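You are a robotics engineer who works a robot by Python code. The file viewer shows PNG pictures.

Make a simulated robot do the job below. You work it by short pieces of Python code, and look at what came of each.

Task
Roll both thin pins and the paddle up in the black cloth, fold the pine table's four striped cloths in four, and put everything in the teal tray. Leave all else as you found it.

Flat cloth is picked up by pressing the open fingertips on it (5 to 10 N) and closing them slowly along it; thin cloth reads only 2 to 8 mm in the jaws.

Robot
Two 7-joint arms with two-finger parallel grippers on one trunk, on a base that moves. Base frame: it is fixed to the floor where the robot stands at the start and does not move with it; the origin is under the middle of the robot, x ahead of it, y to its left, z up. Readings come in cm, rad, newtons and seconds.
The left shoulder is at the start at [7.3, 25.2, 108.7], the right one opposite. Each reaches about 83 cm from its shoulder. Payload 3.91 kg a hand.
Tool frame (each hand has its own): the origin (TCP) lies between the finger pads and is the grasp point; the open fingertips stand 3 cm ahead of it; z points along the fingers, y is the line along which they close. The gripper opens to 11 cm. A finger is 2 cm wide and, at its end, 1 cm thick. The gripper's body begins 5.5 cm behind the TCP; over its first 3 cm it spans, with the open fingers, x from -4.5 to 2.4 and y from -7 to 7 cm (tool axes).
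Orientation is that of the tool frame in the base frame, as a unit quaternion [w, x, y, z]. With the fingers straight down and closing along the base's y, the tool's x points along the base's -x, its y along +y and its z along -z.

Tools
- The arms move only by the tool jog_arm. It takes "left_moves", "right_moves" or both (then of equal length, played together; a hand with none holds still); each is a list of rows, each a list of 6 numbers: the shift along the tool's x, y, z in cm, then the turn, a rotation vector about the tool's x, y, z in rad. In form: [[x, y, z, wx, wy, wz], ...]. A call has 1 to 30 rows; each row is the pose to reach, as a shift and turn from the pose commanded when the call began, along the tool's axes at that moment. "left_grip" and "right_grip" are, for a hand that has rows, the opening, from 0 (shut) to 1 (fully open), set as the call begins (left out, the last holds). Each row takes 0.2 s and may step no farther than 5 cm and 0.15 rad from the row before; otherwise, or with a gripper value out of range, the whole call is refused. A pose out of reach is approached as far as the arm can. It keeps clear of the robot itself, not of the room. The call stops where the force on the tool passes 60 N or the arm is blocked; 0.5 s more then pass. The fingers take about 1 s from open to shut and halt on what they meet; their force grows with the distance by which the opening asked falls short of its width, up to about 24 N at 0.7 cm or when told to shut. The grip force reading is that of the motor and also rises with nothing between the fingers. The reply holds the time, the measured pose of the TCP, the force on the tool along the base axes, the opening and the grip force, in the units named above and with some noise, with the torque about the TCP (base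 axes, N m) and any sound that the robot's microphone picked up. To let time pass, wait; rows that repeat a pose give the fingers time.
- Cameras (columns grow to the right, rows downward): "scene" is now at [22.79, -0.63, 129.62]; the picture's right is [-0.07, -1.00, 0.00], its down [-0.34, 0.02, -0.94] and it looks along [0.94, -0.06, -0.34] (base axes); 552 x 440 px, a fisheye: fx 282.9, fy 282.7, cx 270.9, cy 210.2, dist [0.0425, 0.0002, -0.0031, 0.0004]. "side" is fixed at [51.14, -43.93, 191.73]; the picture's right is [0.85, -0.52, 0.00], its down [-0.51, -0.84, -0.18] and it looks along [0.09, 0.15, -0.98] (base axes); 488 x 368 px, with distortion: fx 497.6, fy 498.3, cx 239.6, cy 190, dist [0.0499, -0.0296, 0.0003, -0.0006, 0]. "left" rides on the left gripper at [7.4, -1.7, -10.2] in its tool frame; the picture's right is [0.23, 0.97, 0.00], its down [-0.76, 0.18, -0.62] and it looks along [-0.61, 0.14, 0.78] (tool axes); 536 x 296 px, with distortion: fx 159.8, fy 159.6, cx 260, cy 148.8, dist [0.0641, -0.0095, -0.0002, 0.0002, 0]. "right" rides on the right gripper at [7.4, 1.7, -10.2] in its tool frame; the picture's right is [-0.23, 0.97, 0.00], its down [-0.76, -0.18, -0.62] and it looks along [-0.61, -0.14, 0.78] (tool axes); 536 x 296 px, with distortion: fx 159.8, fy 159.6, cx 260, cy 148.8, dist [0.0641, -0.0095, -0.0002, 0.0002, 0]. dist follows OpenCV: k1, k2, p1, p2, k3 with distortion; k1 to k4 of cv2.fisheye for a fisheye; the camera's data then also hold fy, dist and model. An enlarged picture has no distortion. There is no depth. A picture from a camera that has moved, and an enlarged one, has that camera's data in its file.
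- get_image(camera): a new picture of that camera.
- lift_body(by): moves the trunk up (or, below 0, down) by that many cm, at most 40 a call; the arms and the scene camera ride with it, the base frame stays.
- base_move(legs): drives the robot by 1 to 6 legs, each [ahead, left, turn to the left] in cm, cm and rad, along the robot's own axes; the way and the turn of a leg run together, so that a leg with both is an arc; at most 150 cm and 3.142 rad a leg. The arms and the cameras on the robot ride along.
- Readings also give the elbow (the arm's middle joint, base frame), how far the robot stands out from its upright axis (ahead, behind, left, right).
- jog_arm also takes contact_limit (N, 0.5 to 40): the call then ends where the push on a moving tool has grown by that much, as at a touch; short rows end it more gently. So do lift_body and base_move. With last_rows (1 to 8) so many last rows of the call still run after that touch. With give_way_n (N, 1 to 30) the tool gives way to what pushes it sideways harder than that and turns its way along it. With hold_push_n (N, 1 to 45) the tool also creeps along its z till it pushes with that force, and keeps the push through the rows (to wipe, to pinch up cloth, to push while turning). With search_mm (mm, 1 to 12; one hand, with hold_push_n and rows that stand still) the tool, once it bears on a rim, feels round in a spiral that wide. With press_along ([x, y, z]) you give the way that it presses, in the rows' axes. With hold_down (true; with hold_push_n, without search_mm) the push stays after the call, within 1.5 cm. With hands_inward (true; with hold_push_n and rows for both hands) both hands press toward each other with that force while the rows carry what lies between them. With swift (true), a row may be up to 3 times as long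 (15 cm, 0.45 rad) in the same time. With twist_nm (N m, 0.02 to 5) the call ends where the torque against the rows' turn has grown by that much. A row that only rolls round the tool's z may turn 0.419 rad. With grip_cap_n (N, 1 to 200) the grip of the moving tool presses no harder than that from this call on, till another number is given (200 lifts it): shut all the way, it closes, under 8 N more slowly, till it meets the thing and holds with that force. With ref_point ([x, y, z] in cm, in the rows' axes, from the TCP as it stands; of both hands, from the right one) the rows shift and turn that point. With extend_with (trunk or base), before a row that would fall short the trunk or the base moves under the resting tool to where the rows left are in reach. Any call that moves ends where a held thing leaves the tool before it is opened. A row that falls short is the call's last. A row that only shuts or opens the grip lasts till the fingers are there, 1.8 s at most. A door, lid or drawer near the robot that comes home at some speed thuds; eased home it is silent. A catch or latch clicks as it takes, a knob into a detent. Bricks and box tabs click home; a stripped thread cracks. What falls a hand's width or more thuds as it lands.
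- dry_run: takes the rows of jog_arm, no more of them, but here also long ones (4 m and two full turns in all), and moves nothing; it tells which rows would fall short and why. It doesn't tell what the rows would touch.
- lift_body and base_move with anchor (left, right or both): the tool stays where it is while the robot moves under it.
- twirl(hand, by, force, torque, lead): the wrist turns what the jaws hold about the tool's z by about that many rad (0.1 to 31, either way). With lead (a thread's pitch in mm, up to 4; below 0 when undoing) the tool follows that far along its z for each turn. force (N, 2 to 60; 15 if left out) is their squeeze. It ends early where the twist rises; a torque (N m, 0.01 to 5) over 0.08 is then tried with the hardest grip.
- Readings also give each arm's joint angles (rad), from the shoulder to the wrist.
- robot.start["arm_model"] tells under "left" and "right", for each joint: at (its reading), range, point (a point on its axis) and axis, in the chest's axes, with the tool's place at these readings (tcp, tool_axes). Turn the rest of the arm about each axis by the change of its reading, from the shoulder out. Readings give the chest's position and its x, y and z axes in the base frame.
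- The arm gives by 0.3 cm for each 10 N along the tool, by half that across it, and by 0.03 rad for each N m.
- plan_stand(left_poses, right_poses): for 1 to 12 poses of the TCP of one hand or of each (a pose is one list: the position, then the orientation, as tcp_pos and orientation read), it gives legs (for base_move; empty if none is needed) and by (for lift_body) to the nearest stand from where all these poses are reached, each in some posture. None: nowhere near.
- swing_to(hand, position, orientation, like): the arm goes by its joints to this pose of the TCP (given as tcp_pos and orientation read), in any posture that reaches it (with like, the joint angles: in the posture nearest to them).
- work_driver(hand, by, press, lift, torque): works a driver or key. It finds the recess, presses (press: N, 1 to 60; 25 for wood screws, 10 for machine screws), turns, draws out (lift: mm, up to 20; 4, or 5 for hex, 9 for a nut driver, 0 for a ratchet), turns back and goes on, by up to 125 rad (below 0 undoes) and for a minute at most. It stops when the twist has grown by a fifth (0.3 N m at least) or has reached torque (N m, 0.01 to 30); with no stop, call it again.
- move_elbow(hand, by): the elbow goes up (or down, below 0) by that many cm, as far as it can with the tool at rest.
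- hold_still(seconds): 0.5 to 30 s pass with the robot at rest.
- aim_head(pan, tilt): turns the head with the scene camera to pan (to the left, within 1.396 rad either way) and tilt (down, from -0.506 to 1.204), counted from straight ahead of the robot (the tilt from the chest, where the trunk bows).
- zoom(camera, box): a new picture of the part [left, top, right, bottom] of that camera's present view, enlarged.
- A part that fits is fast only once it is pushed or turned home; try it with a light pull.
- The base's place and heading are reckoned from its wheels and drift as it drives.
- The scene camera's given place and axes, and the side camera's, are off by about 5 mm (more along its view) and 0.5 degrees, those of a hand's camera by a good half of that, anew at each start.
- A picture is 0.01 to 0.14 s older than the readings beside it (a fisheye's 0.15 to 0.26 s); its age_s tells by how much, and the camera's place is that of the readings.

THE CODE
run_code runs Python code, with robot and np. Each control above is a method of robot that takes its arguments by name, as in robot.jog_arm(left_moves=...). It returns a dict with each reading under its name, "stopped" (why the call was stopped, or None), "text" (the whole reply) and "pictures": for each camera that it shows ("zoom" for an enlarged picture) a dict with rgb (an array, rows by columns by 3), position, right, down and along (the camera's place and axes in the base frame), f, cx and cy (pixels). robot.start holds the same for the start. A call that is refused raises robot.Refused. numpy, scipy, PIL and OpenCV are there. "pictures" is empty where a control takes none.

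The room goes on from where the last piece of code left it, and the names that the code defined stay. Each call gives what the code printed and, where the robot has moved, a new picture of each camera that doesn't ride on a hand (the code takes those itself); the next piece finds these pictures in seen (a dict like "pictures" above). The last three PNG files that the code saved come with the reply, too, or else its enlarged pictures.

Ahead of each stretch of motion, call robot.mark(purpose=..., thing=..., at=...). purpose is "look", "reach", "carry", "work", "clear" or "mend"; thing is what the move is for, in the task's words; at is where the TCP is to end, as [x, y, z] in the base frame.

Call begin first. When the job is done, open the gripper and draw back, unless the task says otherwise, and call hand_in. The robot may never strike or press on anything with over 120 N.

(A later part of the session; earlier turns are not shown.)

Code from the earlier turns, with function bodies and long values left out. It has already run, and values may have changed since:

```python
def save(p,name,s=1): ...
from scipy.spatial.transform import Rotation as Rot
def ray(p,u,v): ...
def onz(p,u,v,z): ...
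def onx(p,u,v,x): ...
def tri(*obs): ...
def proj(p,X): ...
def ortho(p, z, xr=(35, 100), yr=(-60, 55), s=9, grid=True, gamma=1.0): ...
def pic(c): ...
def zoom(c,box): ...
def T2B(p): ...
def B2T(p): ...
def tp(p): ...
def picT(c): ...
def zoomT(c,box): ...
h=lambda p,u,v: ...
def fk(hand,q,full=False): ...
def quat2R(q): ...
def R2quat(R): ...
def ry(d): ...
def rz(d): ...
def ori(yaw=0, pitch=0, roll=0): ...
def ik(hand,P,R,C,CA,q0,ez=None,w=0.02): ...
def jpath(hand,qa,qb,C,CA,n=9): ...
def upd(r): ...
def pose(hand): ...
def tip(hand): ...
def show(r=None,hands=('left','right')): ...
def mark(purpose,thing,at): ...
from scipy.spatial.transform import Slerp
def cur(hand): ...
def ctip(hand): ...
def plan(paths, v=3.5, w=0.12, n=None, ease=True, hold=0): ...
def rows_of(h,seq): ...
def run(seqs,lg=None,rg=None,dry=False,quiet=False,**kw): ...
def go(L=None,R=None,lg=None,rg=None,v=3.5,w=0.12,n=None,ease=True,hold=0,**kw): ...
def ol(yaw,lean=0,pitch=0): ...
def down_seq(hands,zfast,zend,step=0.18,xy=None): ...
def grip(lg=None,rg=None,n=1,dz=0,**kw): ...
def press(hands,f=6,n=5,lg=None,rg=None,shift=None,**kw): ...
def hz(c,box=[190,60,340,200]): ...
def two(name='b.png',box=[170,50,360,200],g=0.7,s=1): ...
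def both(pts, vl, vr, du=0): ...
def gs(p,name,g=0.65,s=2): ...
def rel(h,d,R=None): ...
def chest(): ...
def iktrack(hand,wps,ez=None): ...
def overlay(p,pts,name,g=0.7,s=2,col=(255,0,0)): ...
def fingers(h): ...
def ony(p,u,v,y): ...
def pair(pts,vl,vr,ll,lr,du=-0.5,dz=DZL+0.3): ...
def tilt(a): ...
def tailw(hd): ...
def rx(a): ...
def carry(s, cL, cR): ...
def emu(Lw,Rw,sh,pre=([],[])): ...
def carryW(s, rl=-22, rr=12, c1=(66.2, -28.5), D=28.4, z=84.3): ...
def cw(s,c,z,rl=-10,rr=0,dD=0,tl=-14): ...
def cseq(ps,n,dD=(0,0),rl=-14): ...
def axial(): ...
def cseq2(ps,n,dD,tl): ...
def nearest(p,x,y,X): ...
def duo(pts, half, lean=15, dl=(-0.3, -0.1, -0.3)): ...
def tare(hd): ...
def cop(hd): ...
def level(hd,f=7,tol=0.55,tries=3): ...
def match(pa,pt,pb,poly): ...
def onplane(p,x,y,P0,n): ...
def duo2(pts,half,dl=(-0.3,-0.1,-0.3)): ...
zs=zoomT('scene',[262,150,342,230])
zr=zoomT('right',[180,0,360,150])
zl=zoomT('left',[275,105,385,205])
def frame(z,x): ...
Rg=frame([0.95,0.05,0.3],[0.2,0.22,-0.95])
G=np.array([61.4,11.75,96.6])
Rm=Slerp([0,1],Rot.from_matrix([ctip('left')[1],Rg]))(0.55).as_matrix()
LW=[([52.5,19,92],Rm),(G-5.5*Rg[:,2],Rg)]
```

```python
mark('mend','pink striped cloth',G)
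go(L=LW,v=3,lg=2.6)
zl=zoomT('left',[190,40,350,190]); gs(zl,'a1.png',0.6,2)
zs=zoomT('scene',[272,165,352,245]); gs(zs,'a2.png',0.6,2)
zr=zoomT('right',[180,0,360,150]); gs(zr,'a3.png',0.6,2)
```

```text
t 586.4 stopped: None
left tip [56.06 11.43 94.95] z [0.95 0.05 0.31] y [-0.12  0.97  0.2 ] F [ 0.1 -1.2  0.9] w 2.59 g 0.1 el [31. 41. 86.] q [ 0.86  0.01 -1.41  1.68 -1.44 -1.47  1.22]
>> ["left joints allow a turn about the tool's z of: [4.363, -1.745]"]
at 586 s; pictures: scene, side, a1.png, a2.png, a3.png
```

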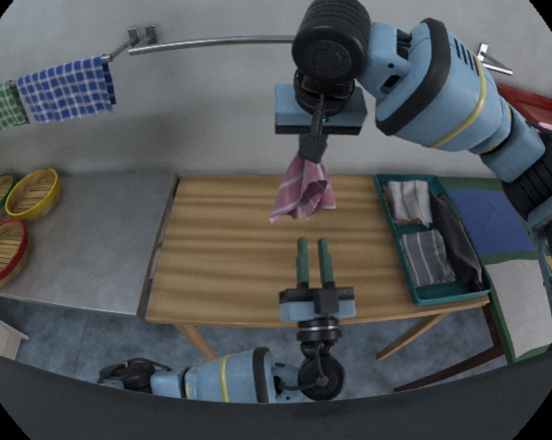

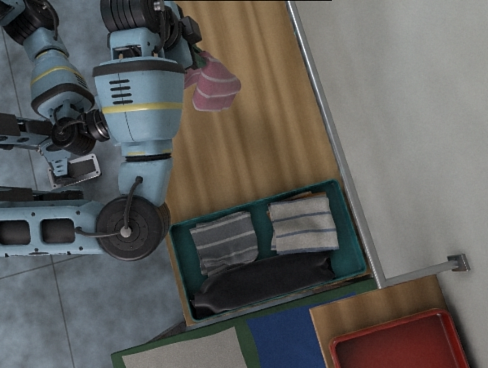

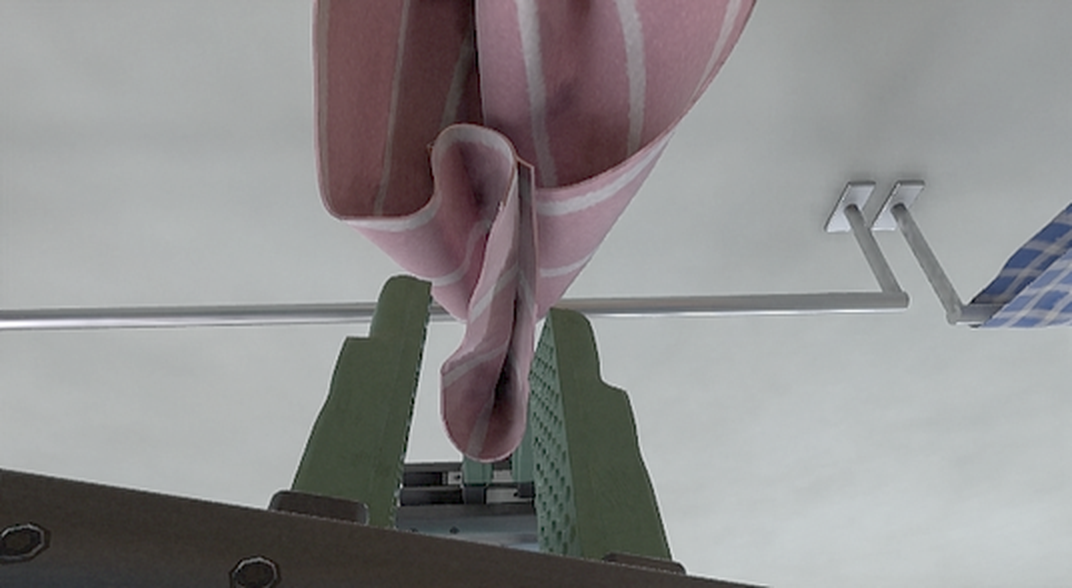

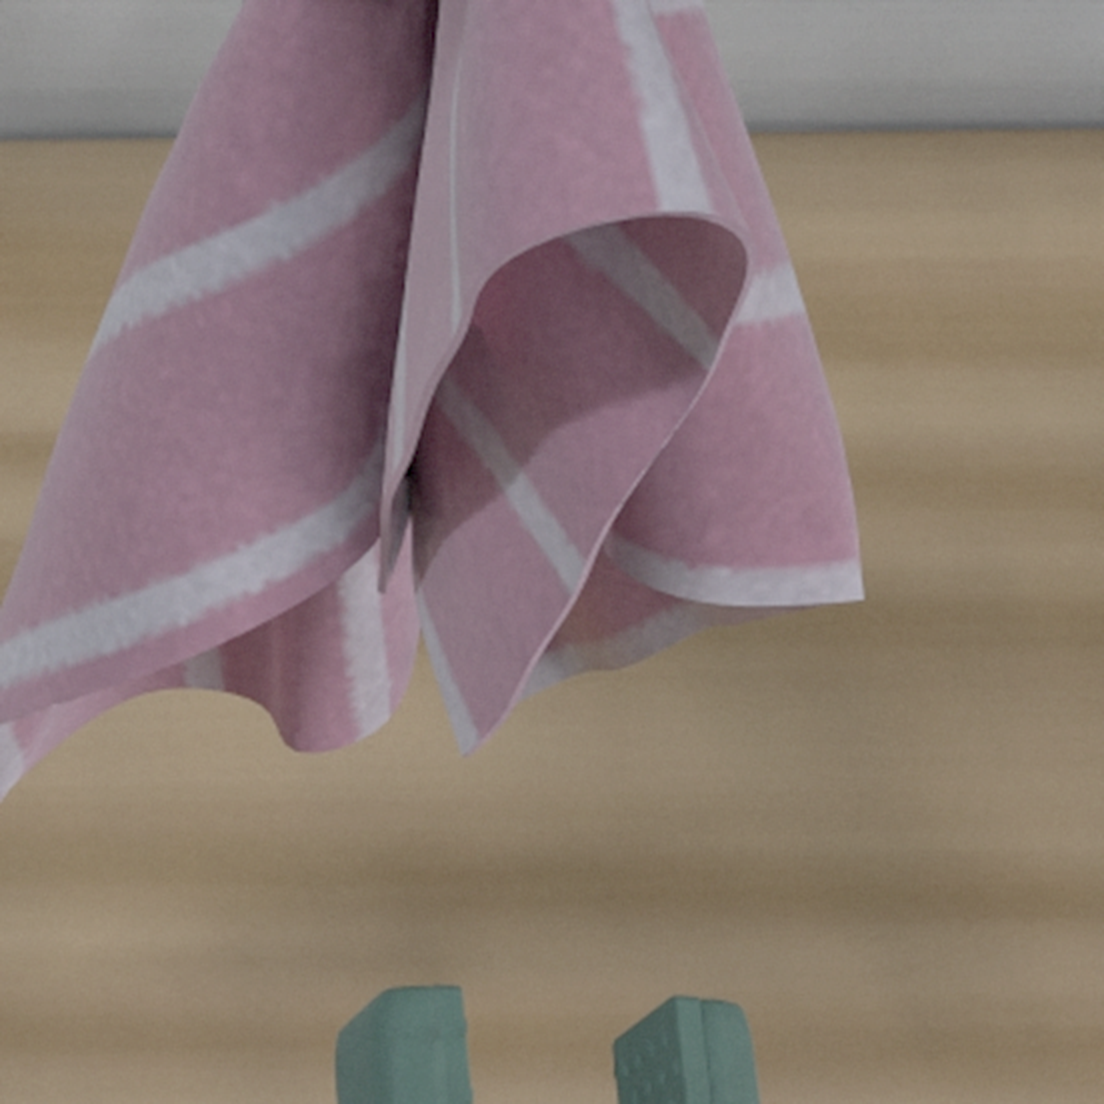

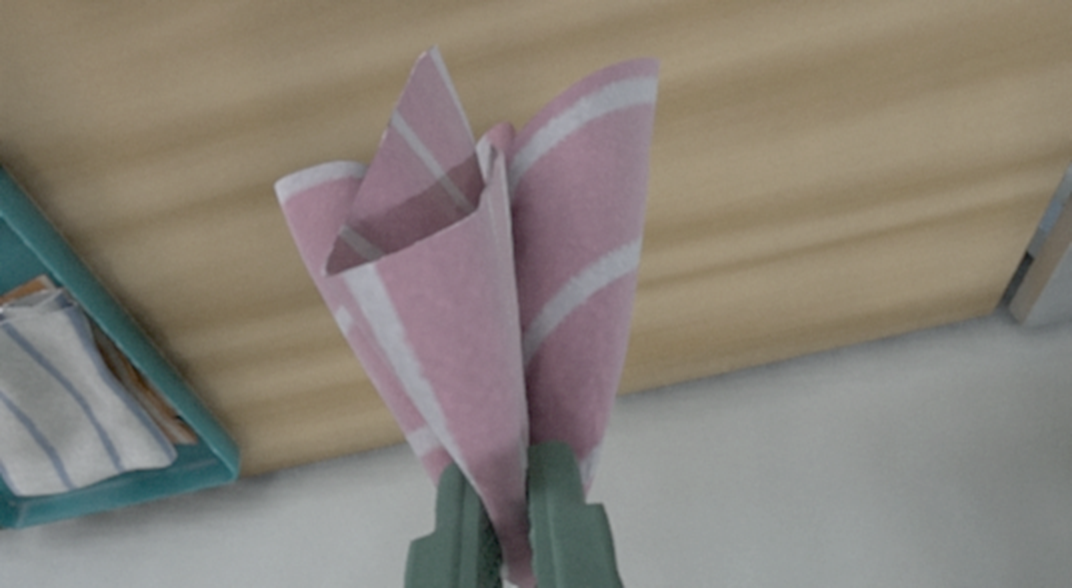

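```python
print('B',tri(h(zs,468,756),h(zl,501,203)))
print('s6',tri(h(zs,577,587),h(zl,468,315)))
print('s5',tri(h(zs,714,358),h(zl,442,380)))
print('A',tri(h(zs,383,594),h(zl,535,168)))
for pt in [(388,500),(410,462),(455,350)]: print('A edge',match(zs,pt,zl,[(535,168),(538,250),(537,310),(530,370),(525,420)]))
```

```text
B (array([60.16, 11.86, 94.74]), [0.21, 0.21])
s6 (array([59.69, 10.9 , 98.54]), [0.25, 0.25])
s5 (array([ 59.95,   9.8 , 102.19]), [0.18, 0.18])
A (array([62.48, 12.93, 95.31]), [0.14, 0.14])
A edge ((array([63.5 , 12.95, 96.03]), [0.04, 0.04]), array([535., 168.]))
A edge ((array([61.87, 13.02, 98.47]), [0.0, 0.0]), array([538., 262.]))
A edge ((array([ 60.46,  12.89, 101.83]), [0.0, 0.0]), array([531., 359.]))
at 586 s; pictures: none, as the robot has not moved
```

```python
G=np.array([61.4,11.5,97.1])
go(L=[(G,Rg)],v=1.5)
grip(lg=0,n=1,grip_cap_n=200)
zl=zoomT('left',[190,40,350,190]); gs(zl,'a1.png',0.6,2)
zs=zoomT('scene',[272,165,352,245]); gs(zs,'a2.png',0.6,2)
zr=zoomT('right',[180,0,360,150]); gs(zr,'a3.png',0.6,2)
```

```text
t 588.0 stopped: None
left tip [61.35 11.42 97.08] z [0.95 0.05 0.31] y [-0.11  0.97  0.2 ] F [ 0.  -1.2  0.8] w 2.59 g 0.0 el [34. 40. 87.] q [ 0.95 -0.01 -1.33  1.63 -1.34 -1.4   1.22]
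>> ["left joints allow a turn about the tool's z of: [4.538, -1.745]"]
t 588.6 stopped: None
left tip [61.27 11.41 97.08] z [0.95 0.04 0.31] y [-0.11  0.97  0.21] F [-0.1 -1.3  0.9] w 0.19 g 24.3 el [34. 40. 87.] q [ 0.95 -0.01 -1.33  1.63 -1.34 -1.4   1.22]
>> ["left joints allow a turn about the tool's z of: [4.538, -1.745]"]
at 590 s; pictures: scene, side, a1.png, a2.png, a3.png
```

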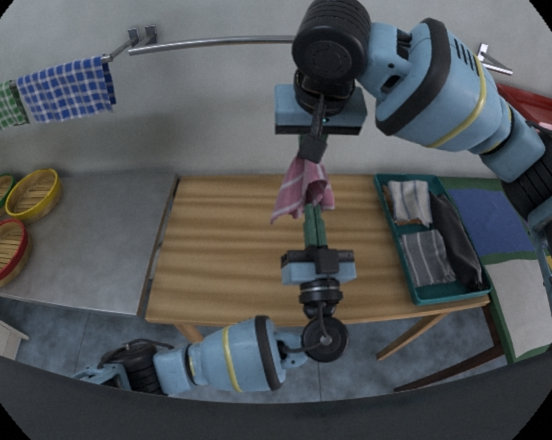

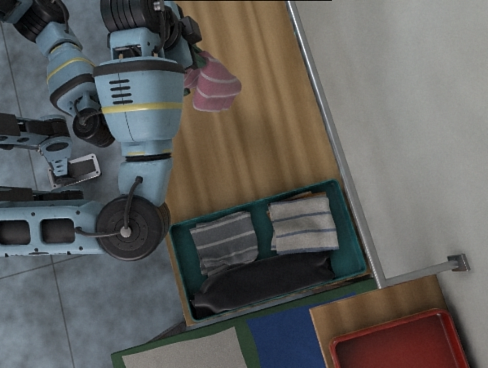

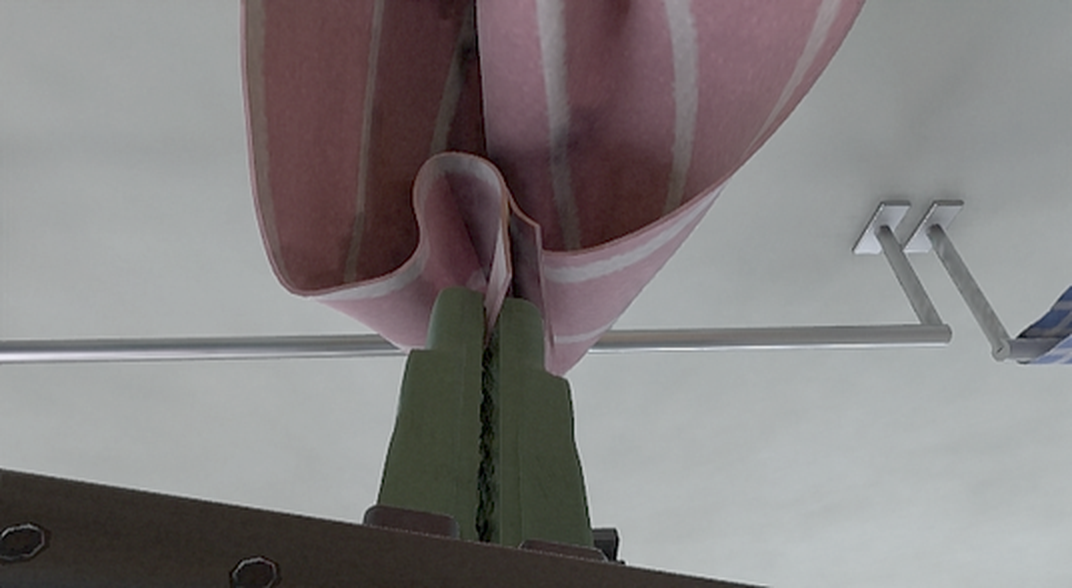

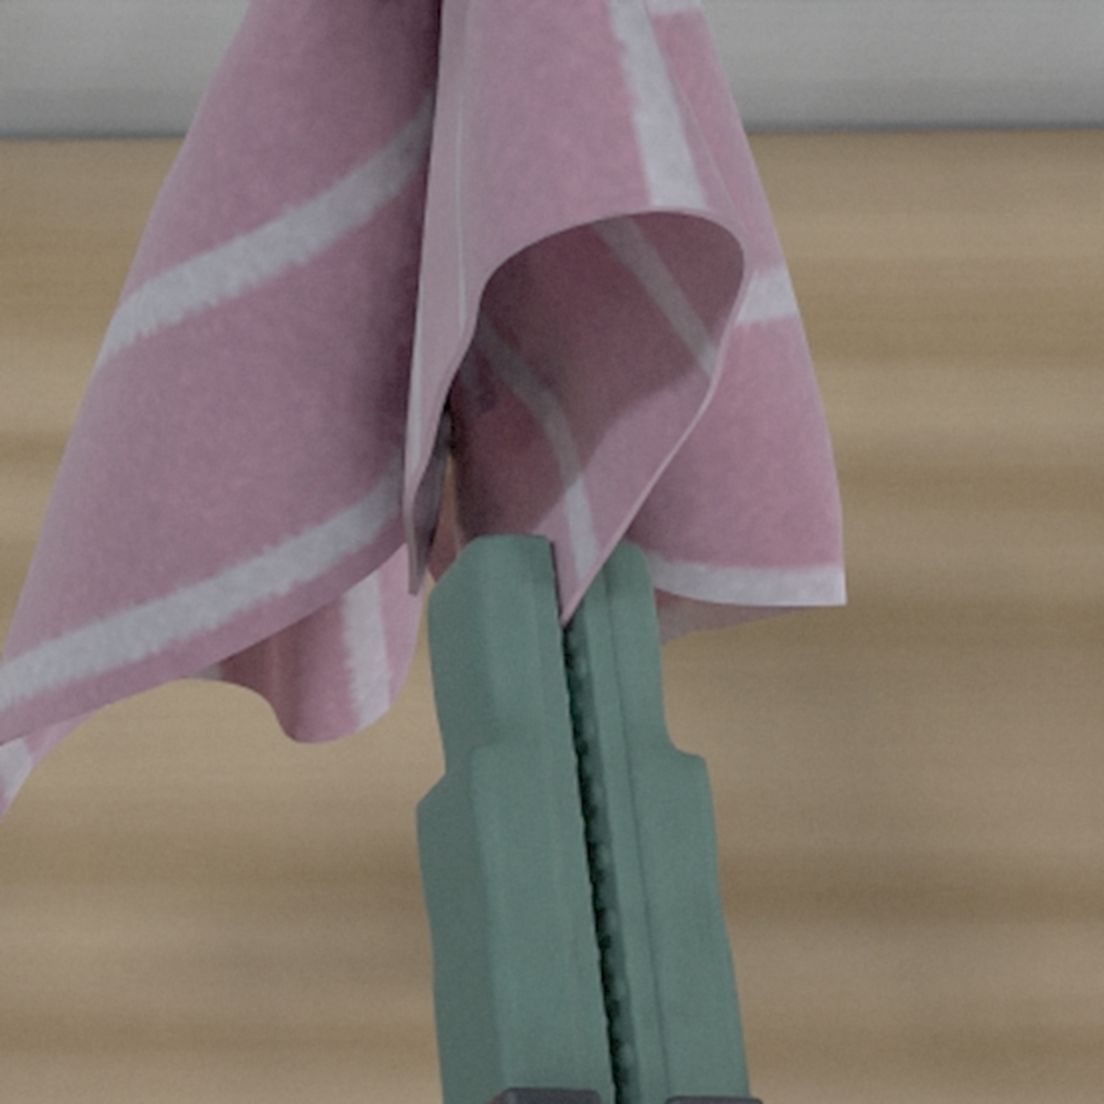

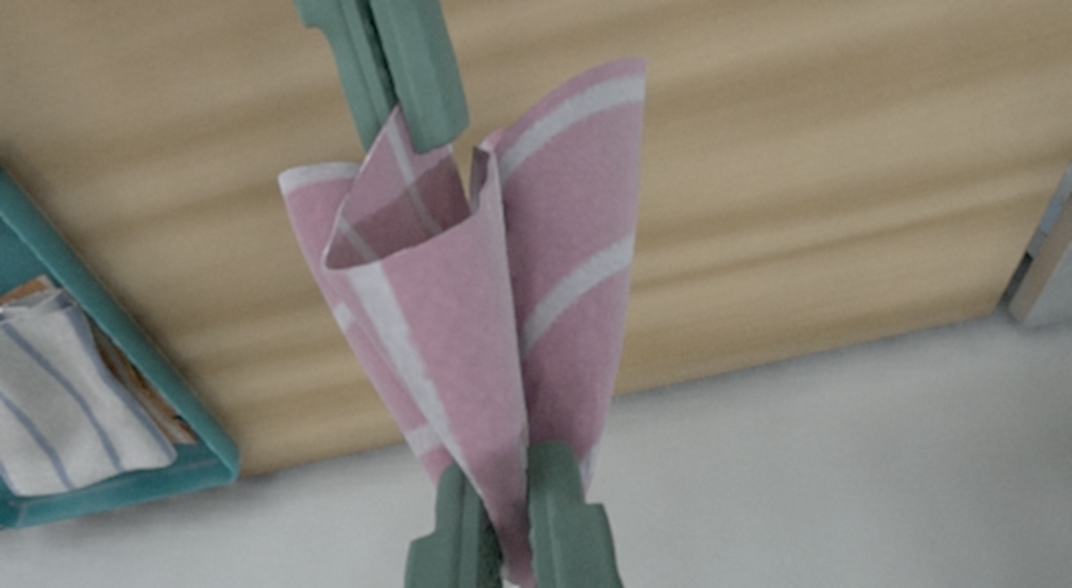

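```python
Rf=rz(-25)@ol(-90,12,42)
S=Slerp([0,1],Rot.from_matrix([ctip('left')[1],Rf]))
LW=[([61.3,14.5,98],S(0.15).as_matrix()),([61.5,22,105],S(0.55).as_matrix()),([61.5,26.5,113.5],Rf)]
Rr=rz(6)@ol(90,55,20); S2=Slerp([0,1],Rot.from_matrix([ctip('right')[1],Rr]))
RW=[([65.5,4,107.5],S2(0.15).as_matrix()),([63,1,103],S2(0.55).as_matrix()),([60,5,96.5],Rr)]
r=go(L=LW,R=RW,v=3,dry=True)
if 'every row is in reach' in r['text']:
    mark('mend','pink striped cloth',LW[-1][0])
    grip(rg=3.6)
    go(L=LW,R=RW,v=3)
```

```text
every row is in reach
t 590.6 stopped: None
right tip [ 65.12  12.01 106.2 ] z [ 0.37 -0.   -0.93] y [ 0.  1. -0.] F [ 1.   0.6 -1. ] w 3.57 g 0.2 el [ 49. -16. 117.] q [ 2.    0.36 -1.25  1.73  1.24 -1.8   1.28]
>> ["right joints allow a turn about the tool's z of: [1.745, -4.189]"]
t 594.7 stopped: None
left tip [ 61.33  26.32 113.58] z [ 0.51 -0.46 -0.73] y [ 0.67 -0.32  0.67] F [ 0.1 -1.3  0.6] w 0.19 g 24.1 el [ 42.  65. 120.] q [ 2.12  0.77 -1.25  2.1   1.4  -1.25 -0.7 ]
right tip [60.07  5.04 96.29] z [ 0.1   0.84 -0.54] y [-0.94 -0.1  -0.34] F [ 1.4  0.6 -0.1] w 3.57 g 0.0 el [ 34. -33. 105.] q [ 1.38  0.98 -1.01  1.88  1.96 -0.93 -1.27]
>> ["left joints allow a turn about the tool's z of: [2.269, -4.014]", "right joints allow a turn about the tool's z of: [4.887, -1.745]"]
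at 595 s; pictures: scene, side
```

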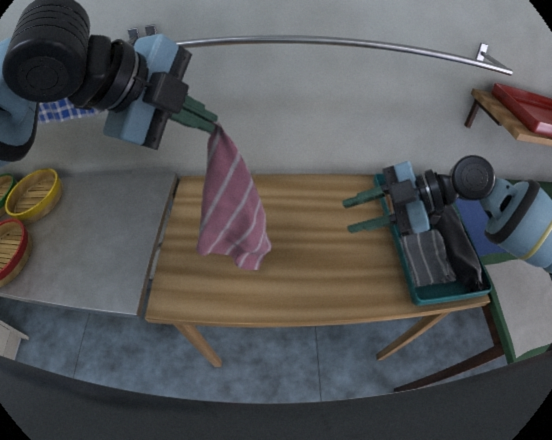

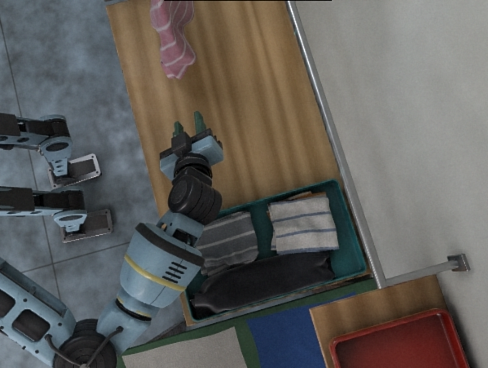

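```python
zs=zoomT('scene',[160,130,320,300]); gs(zs,'a1.png',0.7,2)
zd=zoomT('side',[110,0,250,120]); gs(zd,'a2.png',0.7,2)
gs(picT('left'),'a3.png',0.7,2)
```

```text
at 598 s; pictures: a1.png, a2.png, a3.png
```

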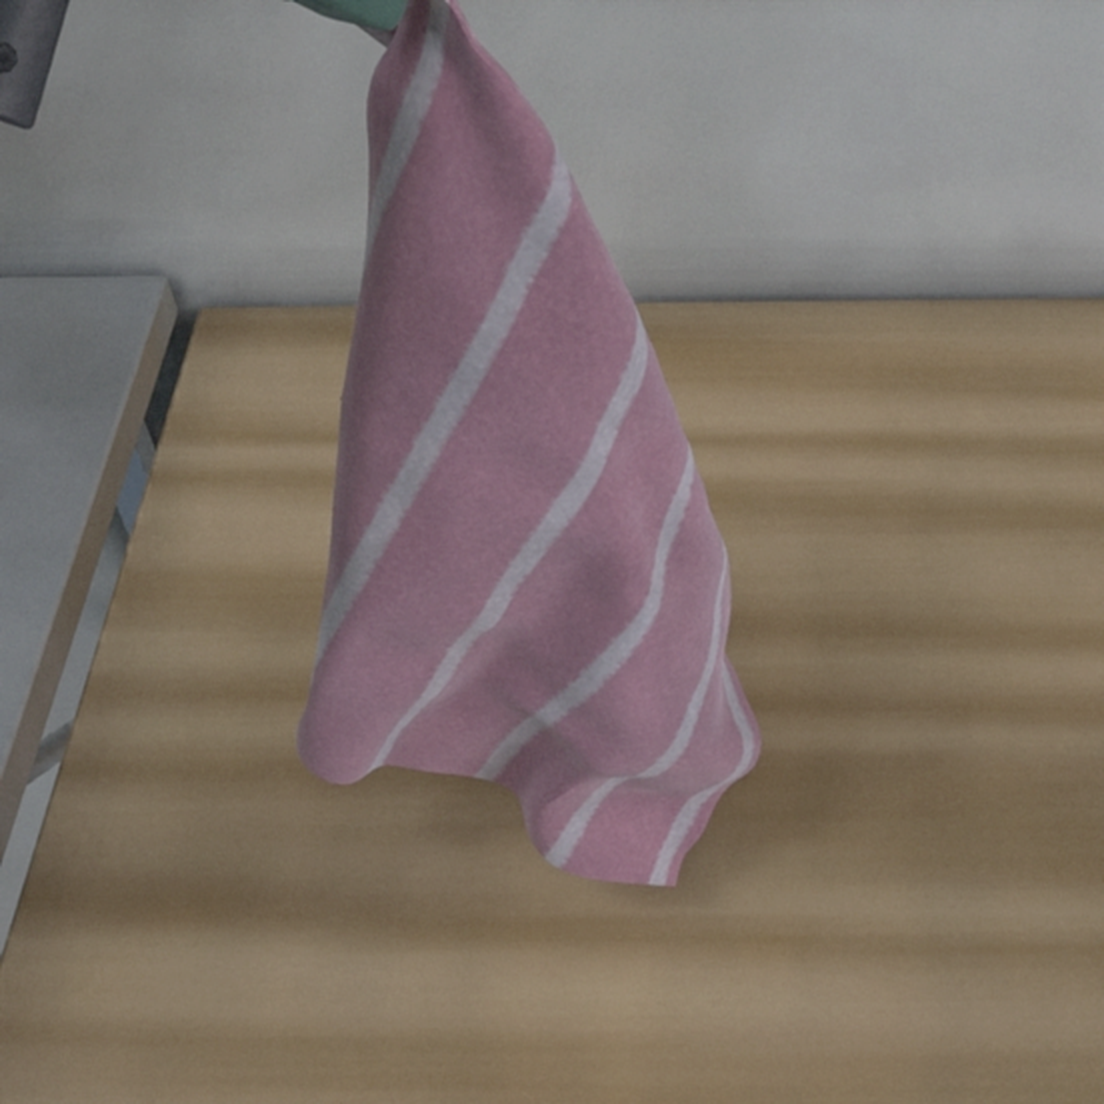

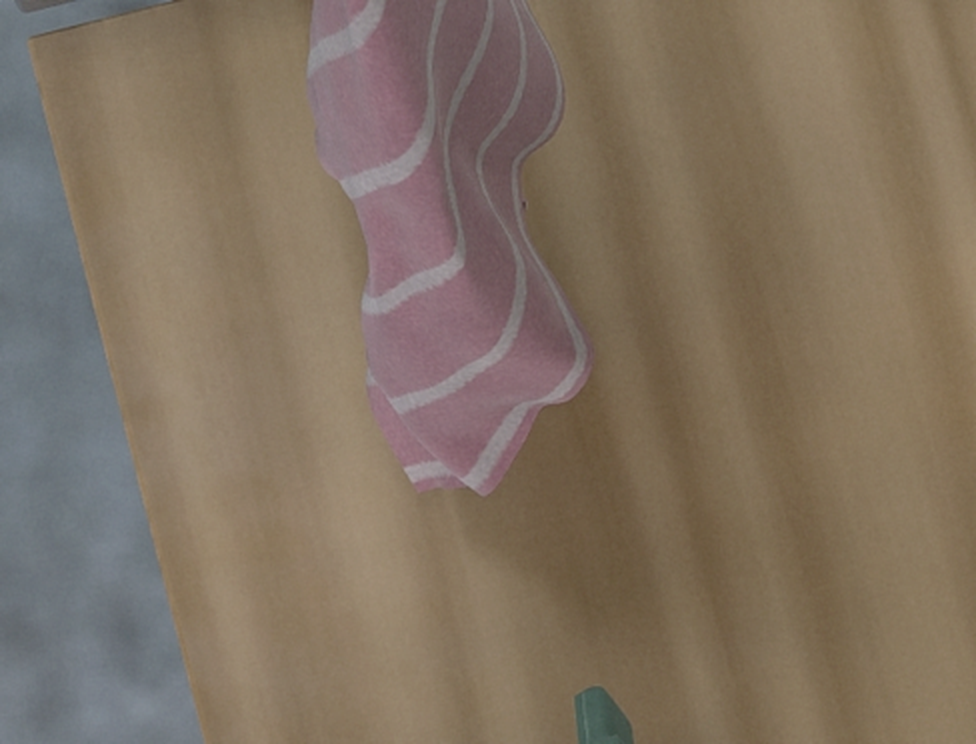

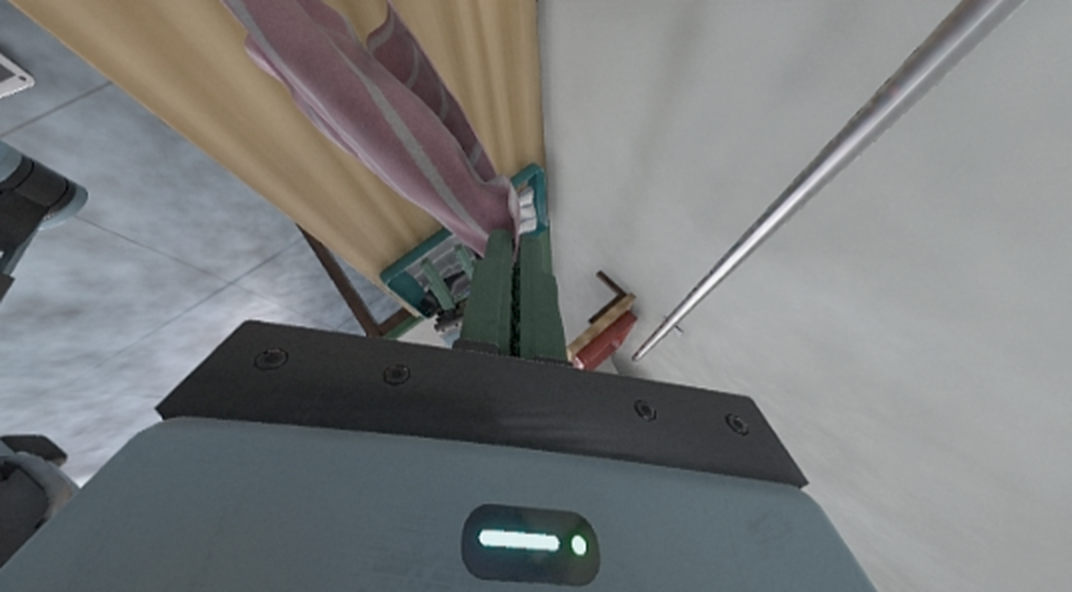

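```python
zs=zoomT('scene',[215,185,300,275]); gs(zs,'a1.png',0.6,2)
zd=zoomT('side',[135,15,215,90]); gs(zd,'a2.png',0.6,2)
zr=zoomT('right',[200,60,340,190]); gs(zr,'a3.png',0.6,2)
```

```text
at 598 s; pictures: a1.png, a2.png, a3.png
```

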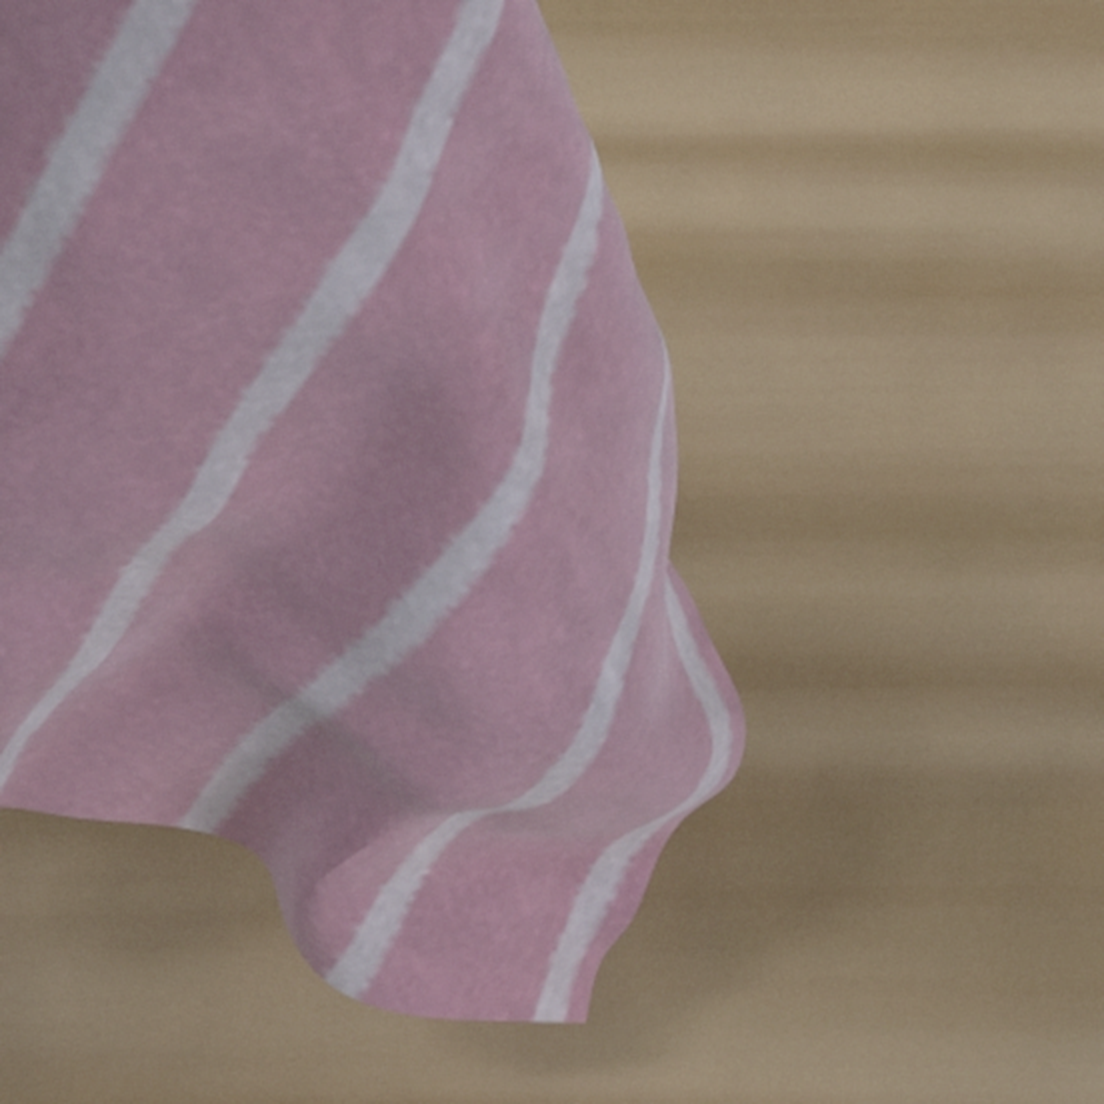

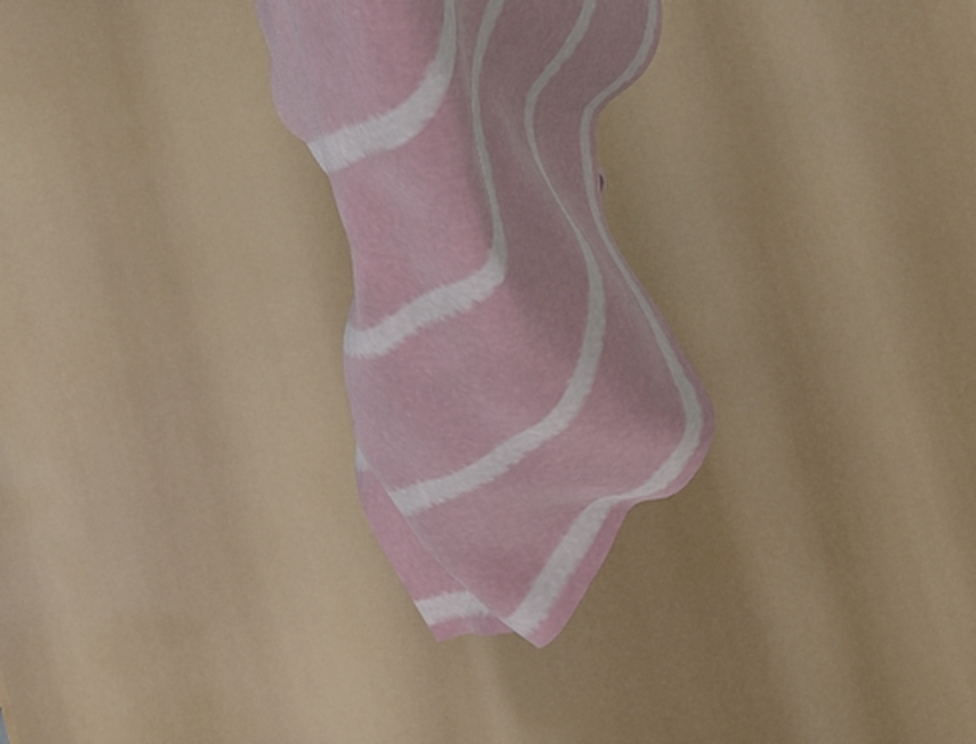

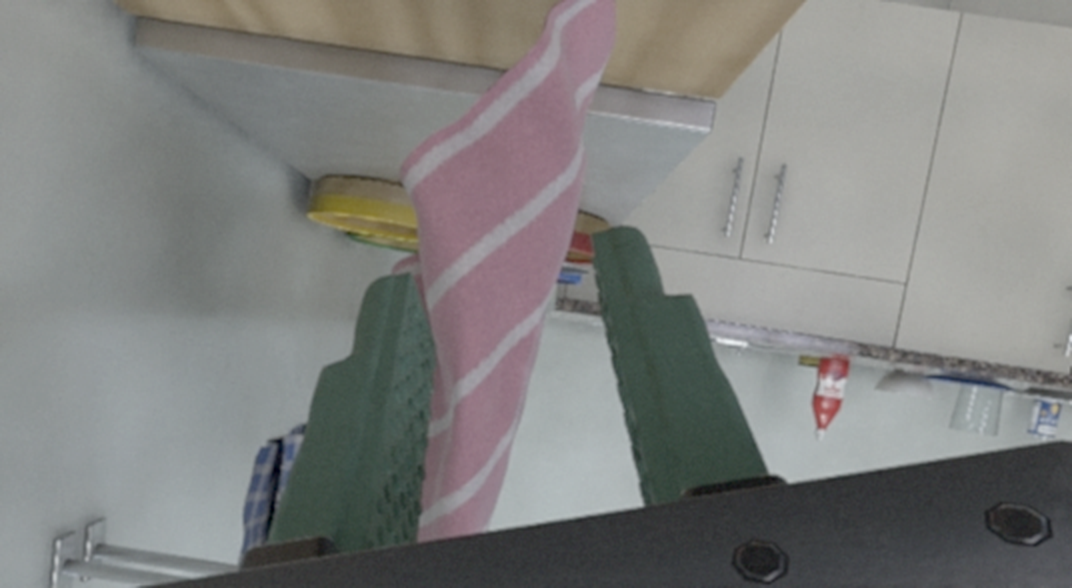

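```python
for pitch,roll,yawf,pos in [(20,0,-245,[62,23,112.5]),(20,-15,-245,[62,23,112.5]),(15,-20,-260,[63,22,112.5]),(25,-10,-270,[63,22,112.5])]:
    Rn=rx(roll)@ol(yawf,0,pitch)
    LW=[([61.7,25,113.3],rx(-20)@ol(-155,0,26)),([62,24,113],rx((roll-20)/2)@ol(-200,0,22)),(pos,Rn)]
    print(pitch,roll,yawf,Rn[:,2].round(2),len(plan({'left':LW},3,0.14)['left'])); go(L=LW,v=3,w=0.14,dry=True)
```

```text
20 0 -245 [ 0.34  0.   -0.94] 19
every row is in reach
20 -15 -245 [ 0.34 -0.24 -0.91] 18
every row is in reach
15 -20 -260 [ 0.26 -0.33 -0.91] 19
left hand would fall short: row 18, 19 (row 18: joint 7 at its end (1 is at the shoulder); short by 0.4 cm and 0.122 rad; another posture of the arm reaches the last pose; with extend_with the robot looks for a place from which the rows are in reach)
25 -10 -270 [ 0.42 -0.16 -0.89] 21
left hand would fall short: row 19, 20, 21 (row 19: joint 7 at its end (1 is at the shoulder); short by 0.2 cm and 0.105 rad; another posture of the arm reaches the last pose; with extend_with the robot looks for a place from which the rows are in reach)
at 598 s; pictures: scene, side
```

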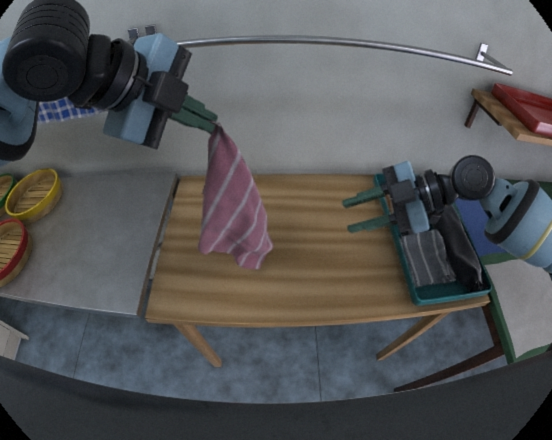

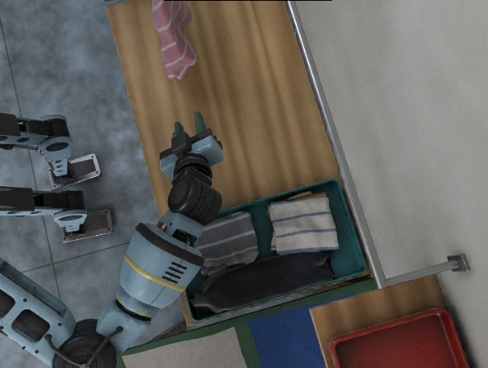

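```python
LW=[([61.7,25.5,113.5],rx(-20)@ol(-155,0,26)),([62,25,113.5],rx(-16)@ol(-200,0,21)),([62,24.5,113.5],rx(-12)@ol(-248,0,18))]
r=go(L=LW,v=3,w=0.13,dry=True)
if 'every row is in reach' in r['text']:
    go(L=LW,v=3,w=0.13)
```

```text
every row is in reach
t 602.0 stopped: None
left tip [ 61.8   24.34 113.49] z [ 0.31 -0.2  -0.93] y [-0.88 -0.42 -0.21] F [-0.  -0.6  0.4] w 0.19 g 23.6 el [ 46.  57. 125.] q [ 2.27  0.49 -1.36  1.77  1.62 -1.57 -2.98]
>> ["left joints allow a turn about the tool's z of: [0.0, -5.934]"]
at 602 s; pictures: scene, side
```

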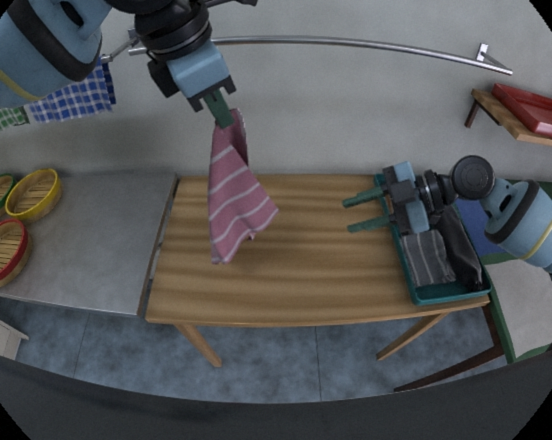

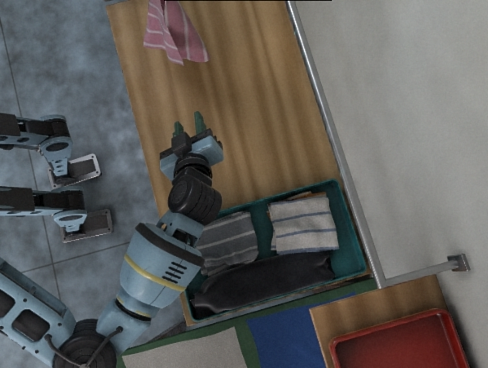

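```python
zs=zoomT('scene',[180,130,340,300]); gs(zs,'a1.png',0.7,2)
zd=zoomT('side',[120,0,260,120]); gs(zd,'a2.png',0.7,2)
gs(picT('left'),'a3.png',0.7,2)
```

```text
at 604 s; pictures: a1.png, a2.png, a3.png
```

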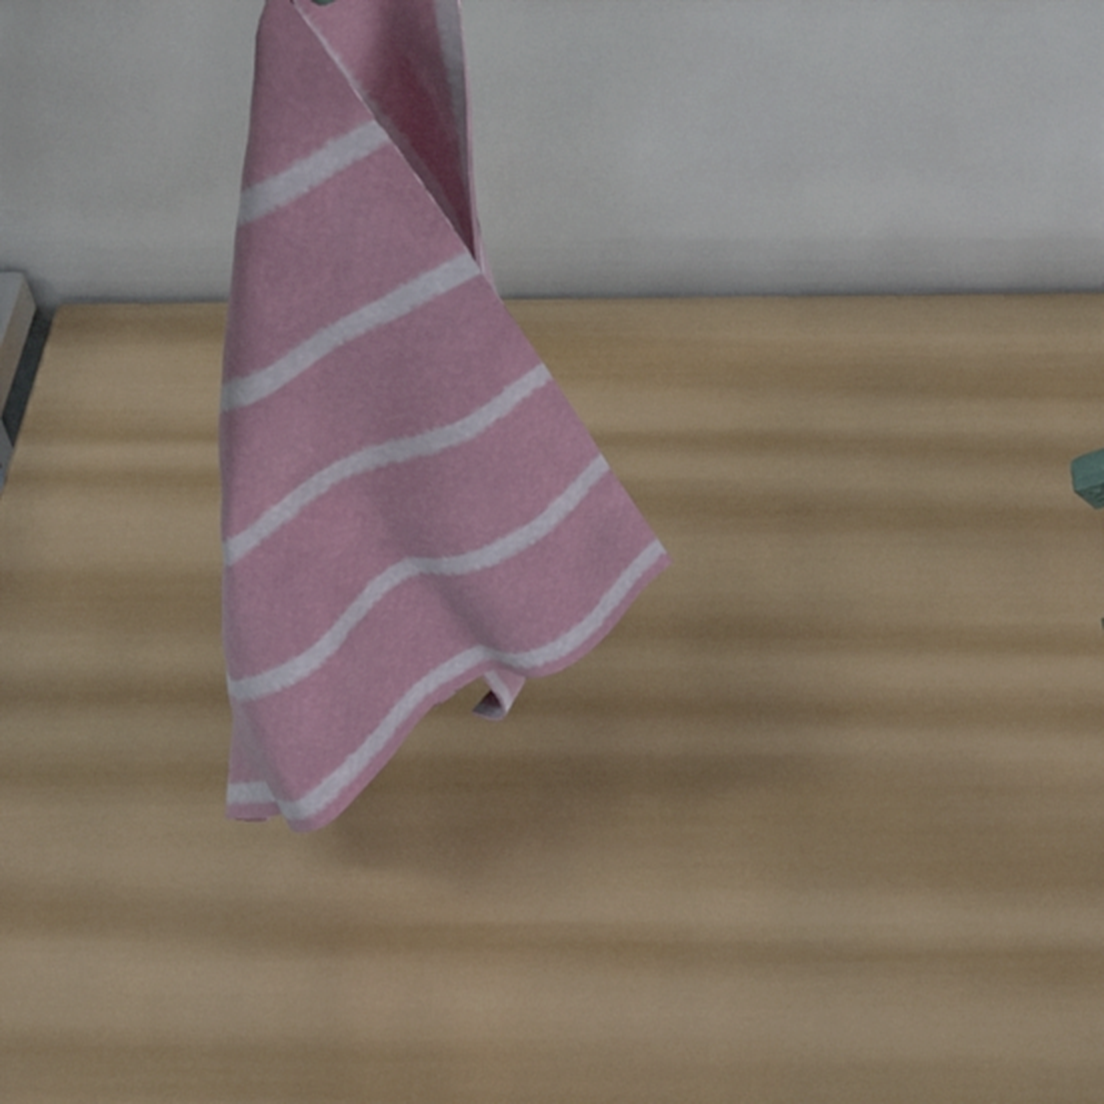

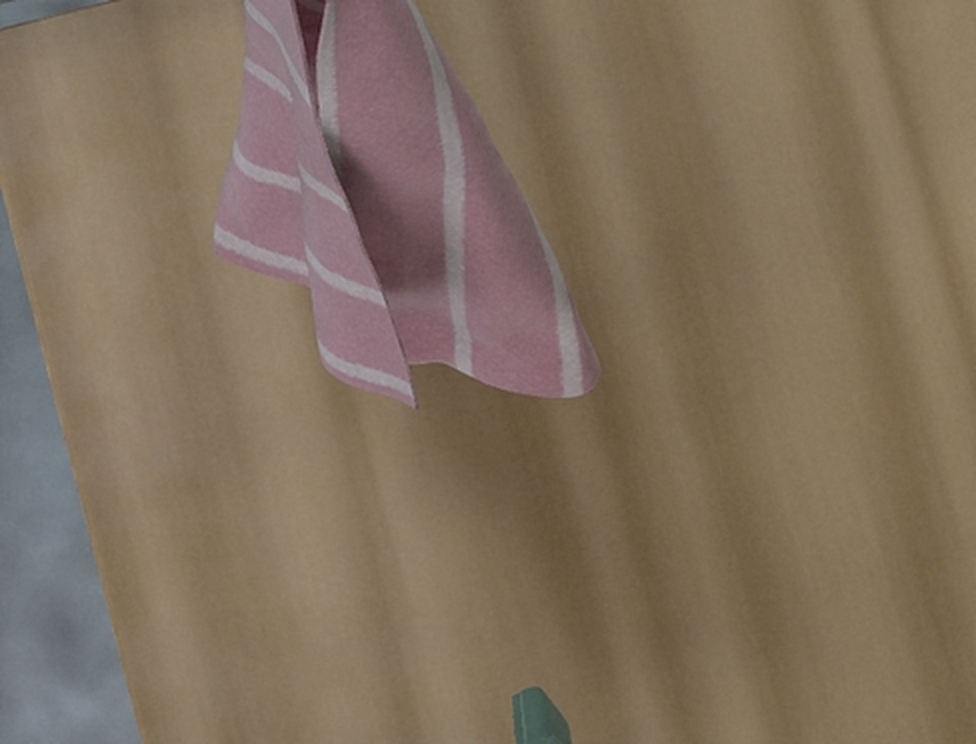

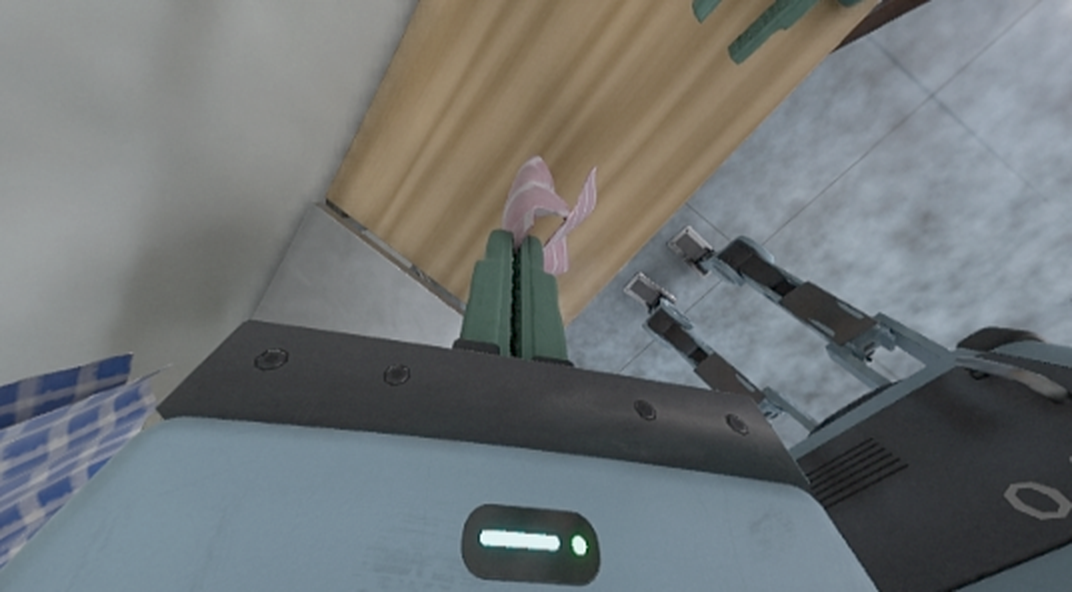

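```python
zs2=zoomT('scene',[180,130,340,300]); print('moved',np.abs(zs2['rgb'].astype(int)-zs['rgb']).mean())
A=tri(h(zs,671,563),h(zd,418,409));S2=tri(h(zs,605,462),h(zd,384,298));S3=tri(h(zs,546,371),h(zd,347,205))
print(A,S2,S3)
A=A[0];S2=S2[0];S3=S3[0];e=(S3-A)/np.linalg.norm(S3-A);print('e',e)
for q in [(635,572),(600,612),(560,648),(525,663)]: print('s1 scene',onplane(zs,*q,A+0.8*e,e))
for q in [(385,379),(355,368),(325,352)]: print('s1 side',onplane(zd,*q,A+0.8*e,e))
for q in [(575,492),(540,528),(480,560)]: print('s2 scene',onplane(zs,*q,S2,e))
for q in [(355,290),(330,280),(310,260)]: print('s2 side',onplane(zd,*q,S2,e))
```

```text
moved 1.6088903766715676
(array([60.94, 17.08, 94.49]), [0.01, 0.01]) (array([60.85, 18.96, 98.87]), [0.01, 0.01]) (array([ 60.53,  20.39, 102.54]), [0.02, 0.02])
e [-0.05  0.38  0.92]
s1 scene [60.28 18.13 94.89]
s1 scene [59.2  19.12 94.43]
s1 scene [58.31 20.24 93.92]
s1 scene [58.1  21.23 93.5 ]
s1 side [60.15 18.23 94.84]
s1 side [59.29 19.07 94.45]
s1 side [58.45 20.13 93.97]
s2 scene [60.08 19.75 98.51]
s2 scene [59.18 20.68 98.08]
s2 scene [58.64 22.29 97.39]
s2 side [60.02 19.65 98.54]
s2 side [59.33 20.38 98.21]
s2 side [58.87 21.48 97.73]
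at 604 s; pictures: 988_zoom.png
```

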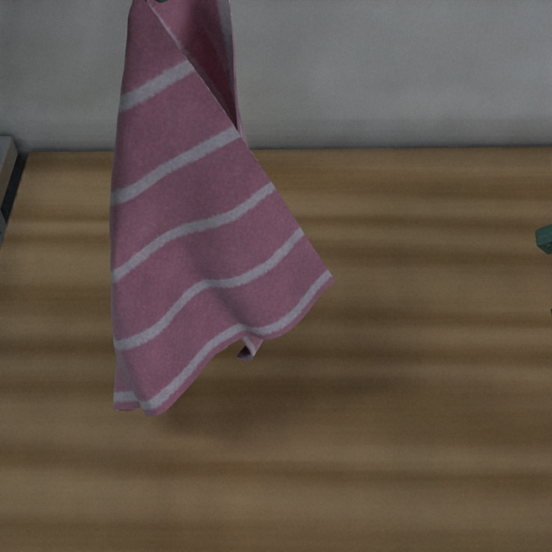

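```python
Rg=frame([-0.47,0.87,-0.12],-e)
G=np.array([60.05,19.15,97.25])
Rm=Slerp([0,1],Rot.from_matrix([ctip('right')[1],Rg]))(0.75).as_matrix()
RW=[([62.6,11,97.6],Rm),(G-4.2*Rg[:,2],Rg),(G,Rg)]
r=go(R=RW,v=2,dry=True)
if 'every row is in reach' in r['text']:
    mark('mend','pink striped cloth',G)
    go(R=RW,v=2,rg=3.4)
    zr=zoomT('right',[170,30,370,190]); gs(zr,'a1.png',0.7,2)
    grip(rg=0,n=1,grip_cap_n=200)
    zs=zoomT('scene',[220,160,320,260]); gs(zs,'a2.png',0.7,2)
    zd=zoomT('side',[125,10,235,110]); gs(zd,'a3.png',0.7,2)
```

```text
every row is in reach
t 606.5 stopped: None
right tip [60.08 19.21 96.99] z [-0.47  0.87 -0.12] y [-0.88 -0.46  0.15] F [1.7 1.1 0.6] w 3.57 g 0.0 el [ 44. -16. 100.] q [ 1.43  0.36 -1.03  1.16  2.41 -1.44 -1.36]
>> ["right joints allow a turn about the tool's z of: [4.538, -1.745]"]
t 607.3 stopped: None
right tip [60.09 19.18 96.99] z [-0.47  0.87 -0.12] y [-0.88 -0.46  0.15] F [1.8 1.1 0.7] w 0.19 g 24.2 el [ 44. -16. 100.] q [ 1.43  0.36 -1.03  1.16  2.41 -1.44 -1.36]
>> ["right joints allow a turn about the tool's z of: [4.538, -1.745]"]
at 608 s; pictures: scene, side, a1.png, a2.png, a3.png
```

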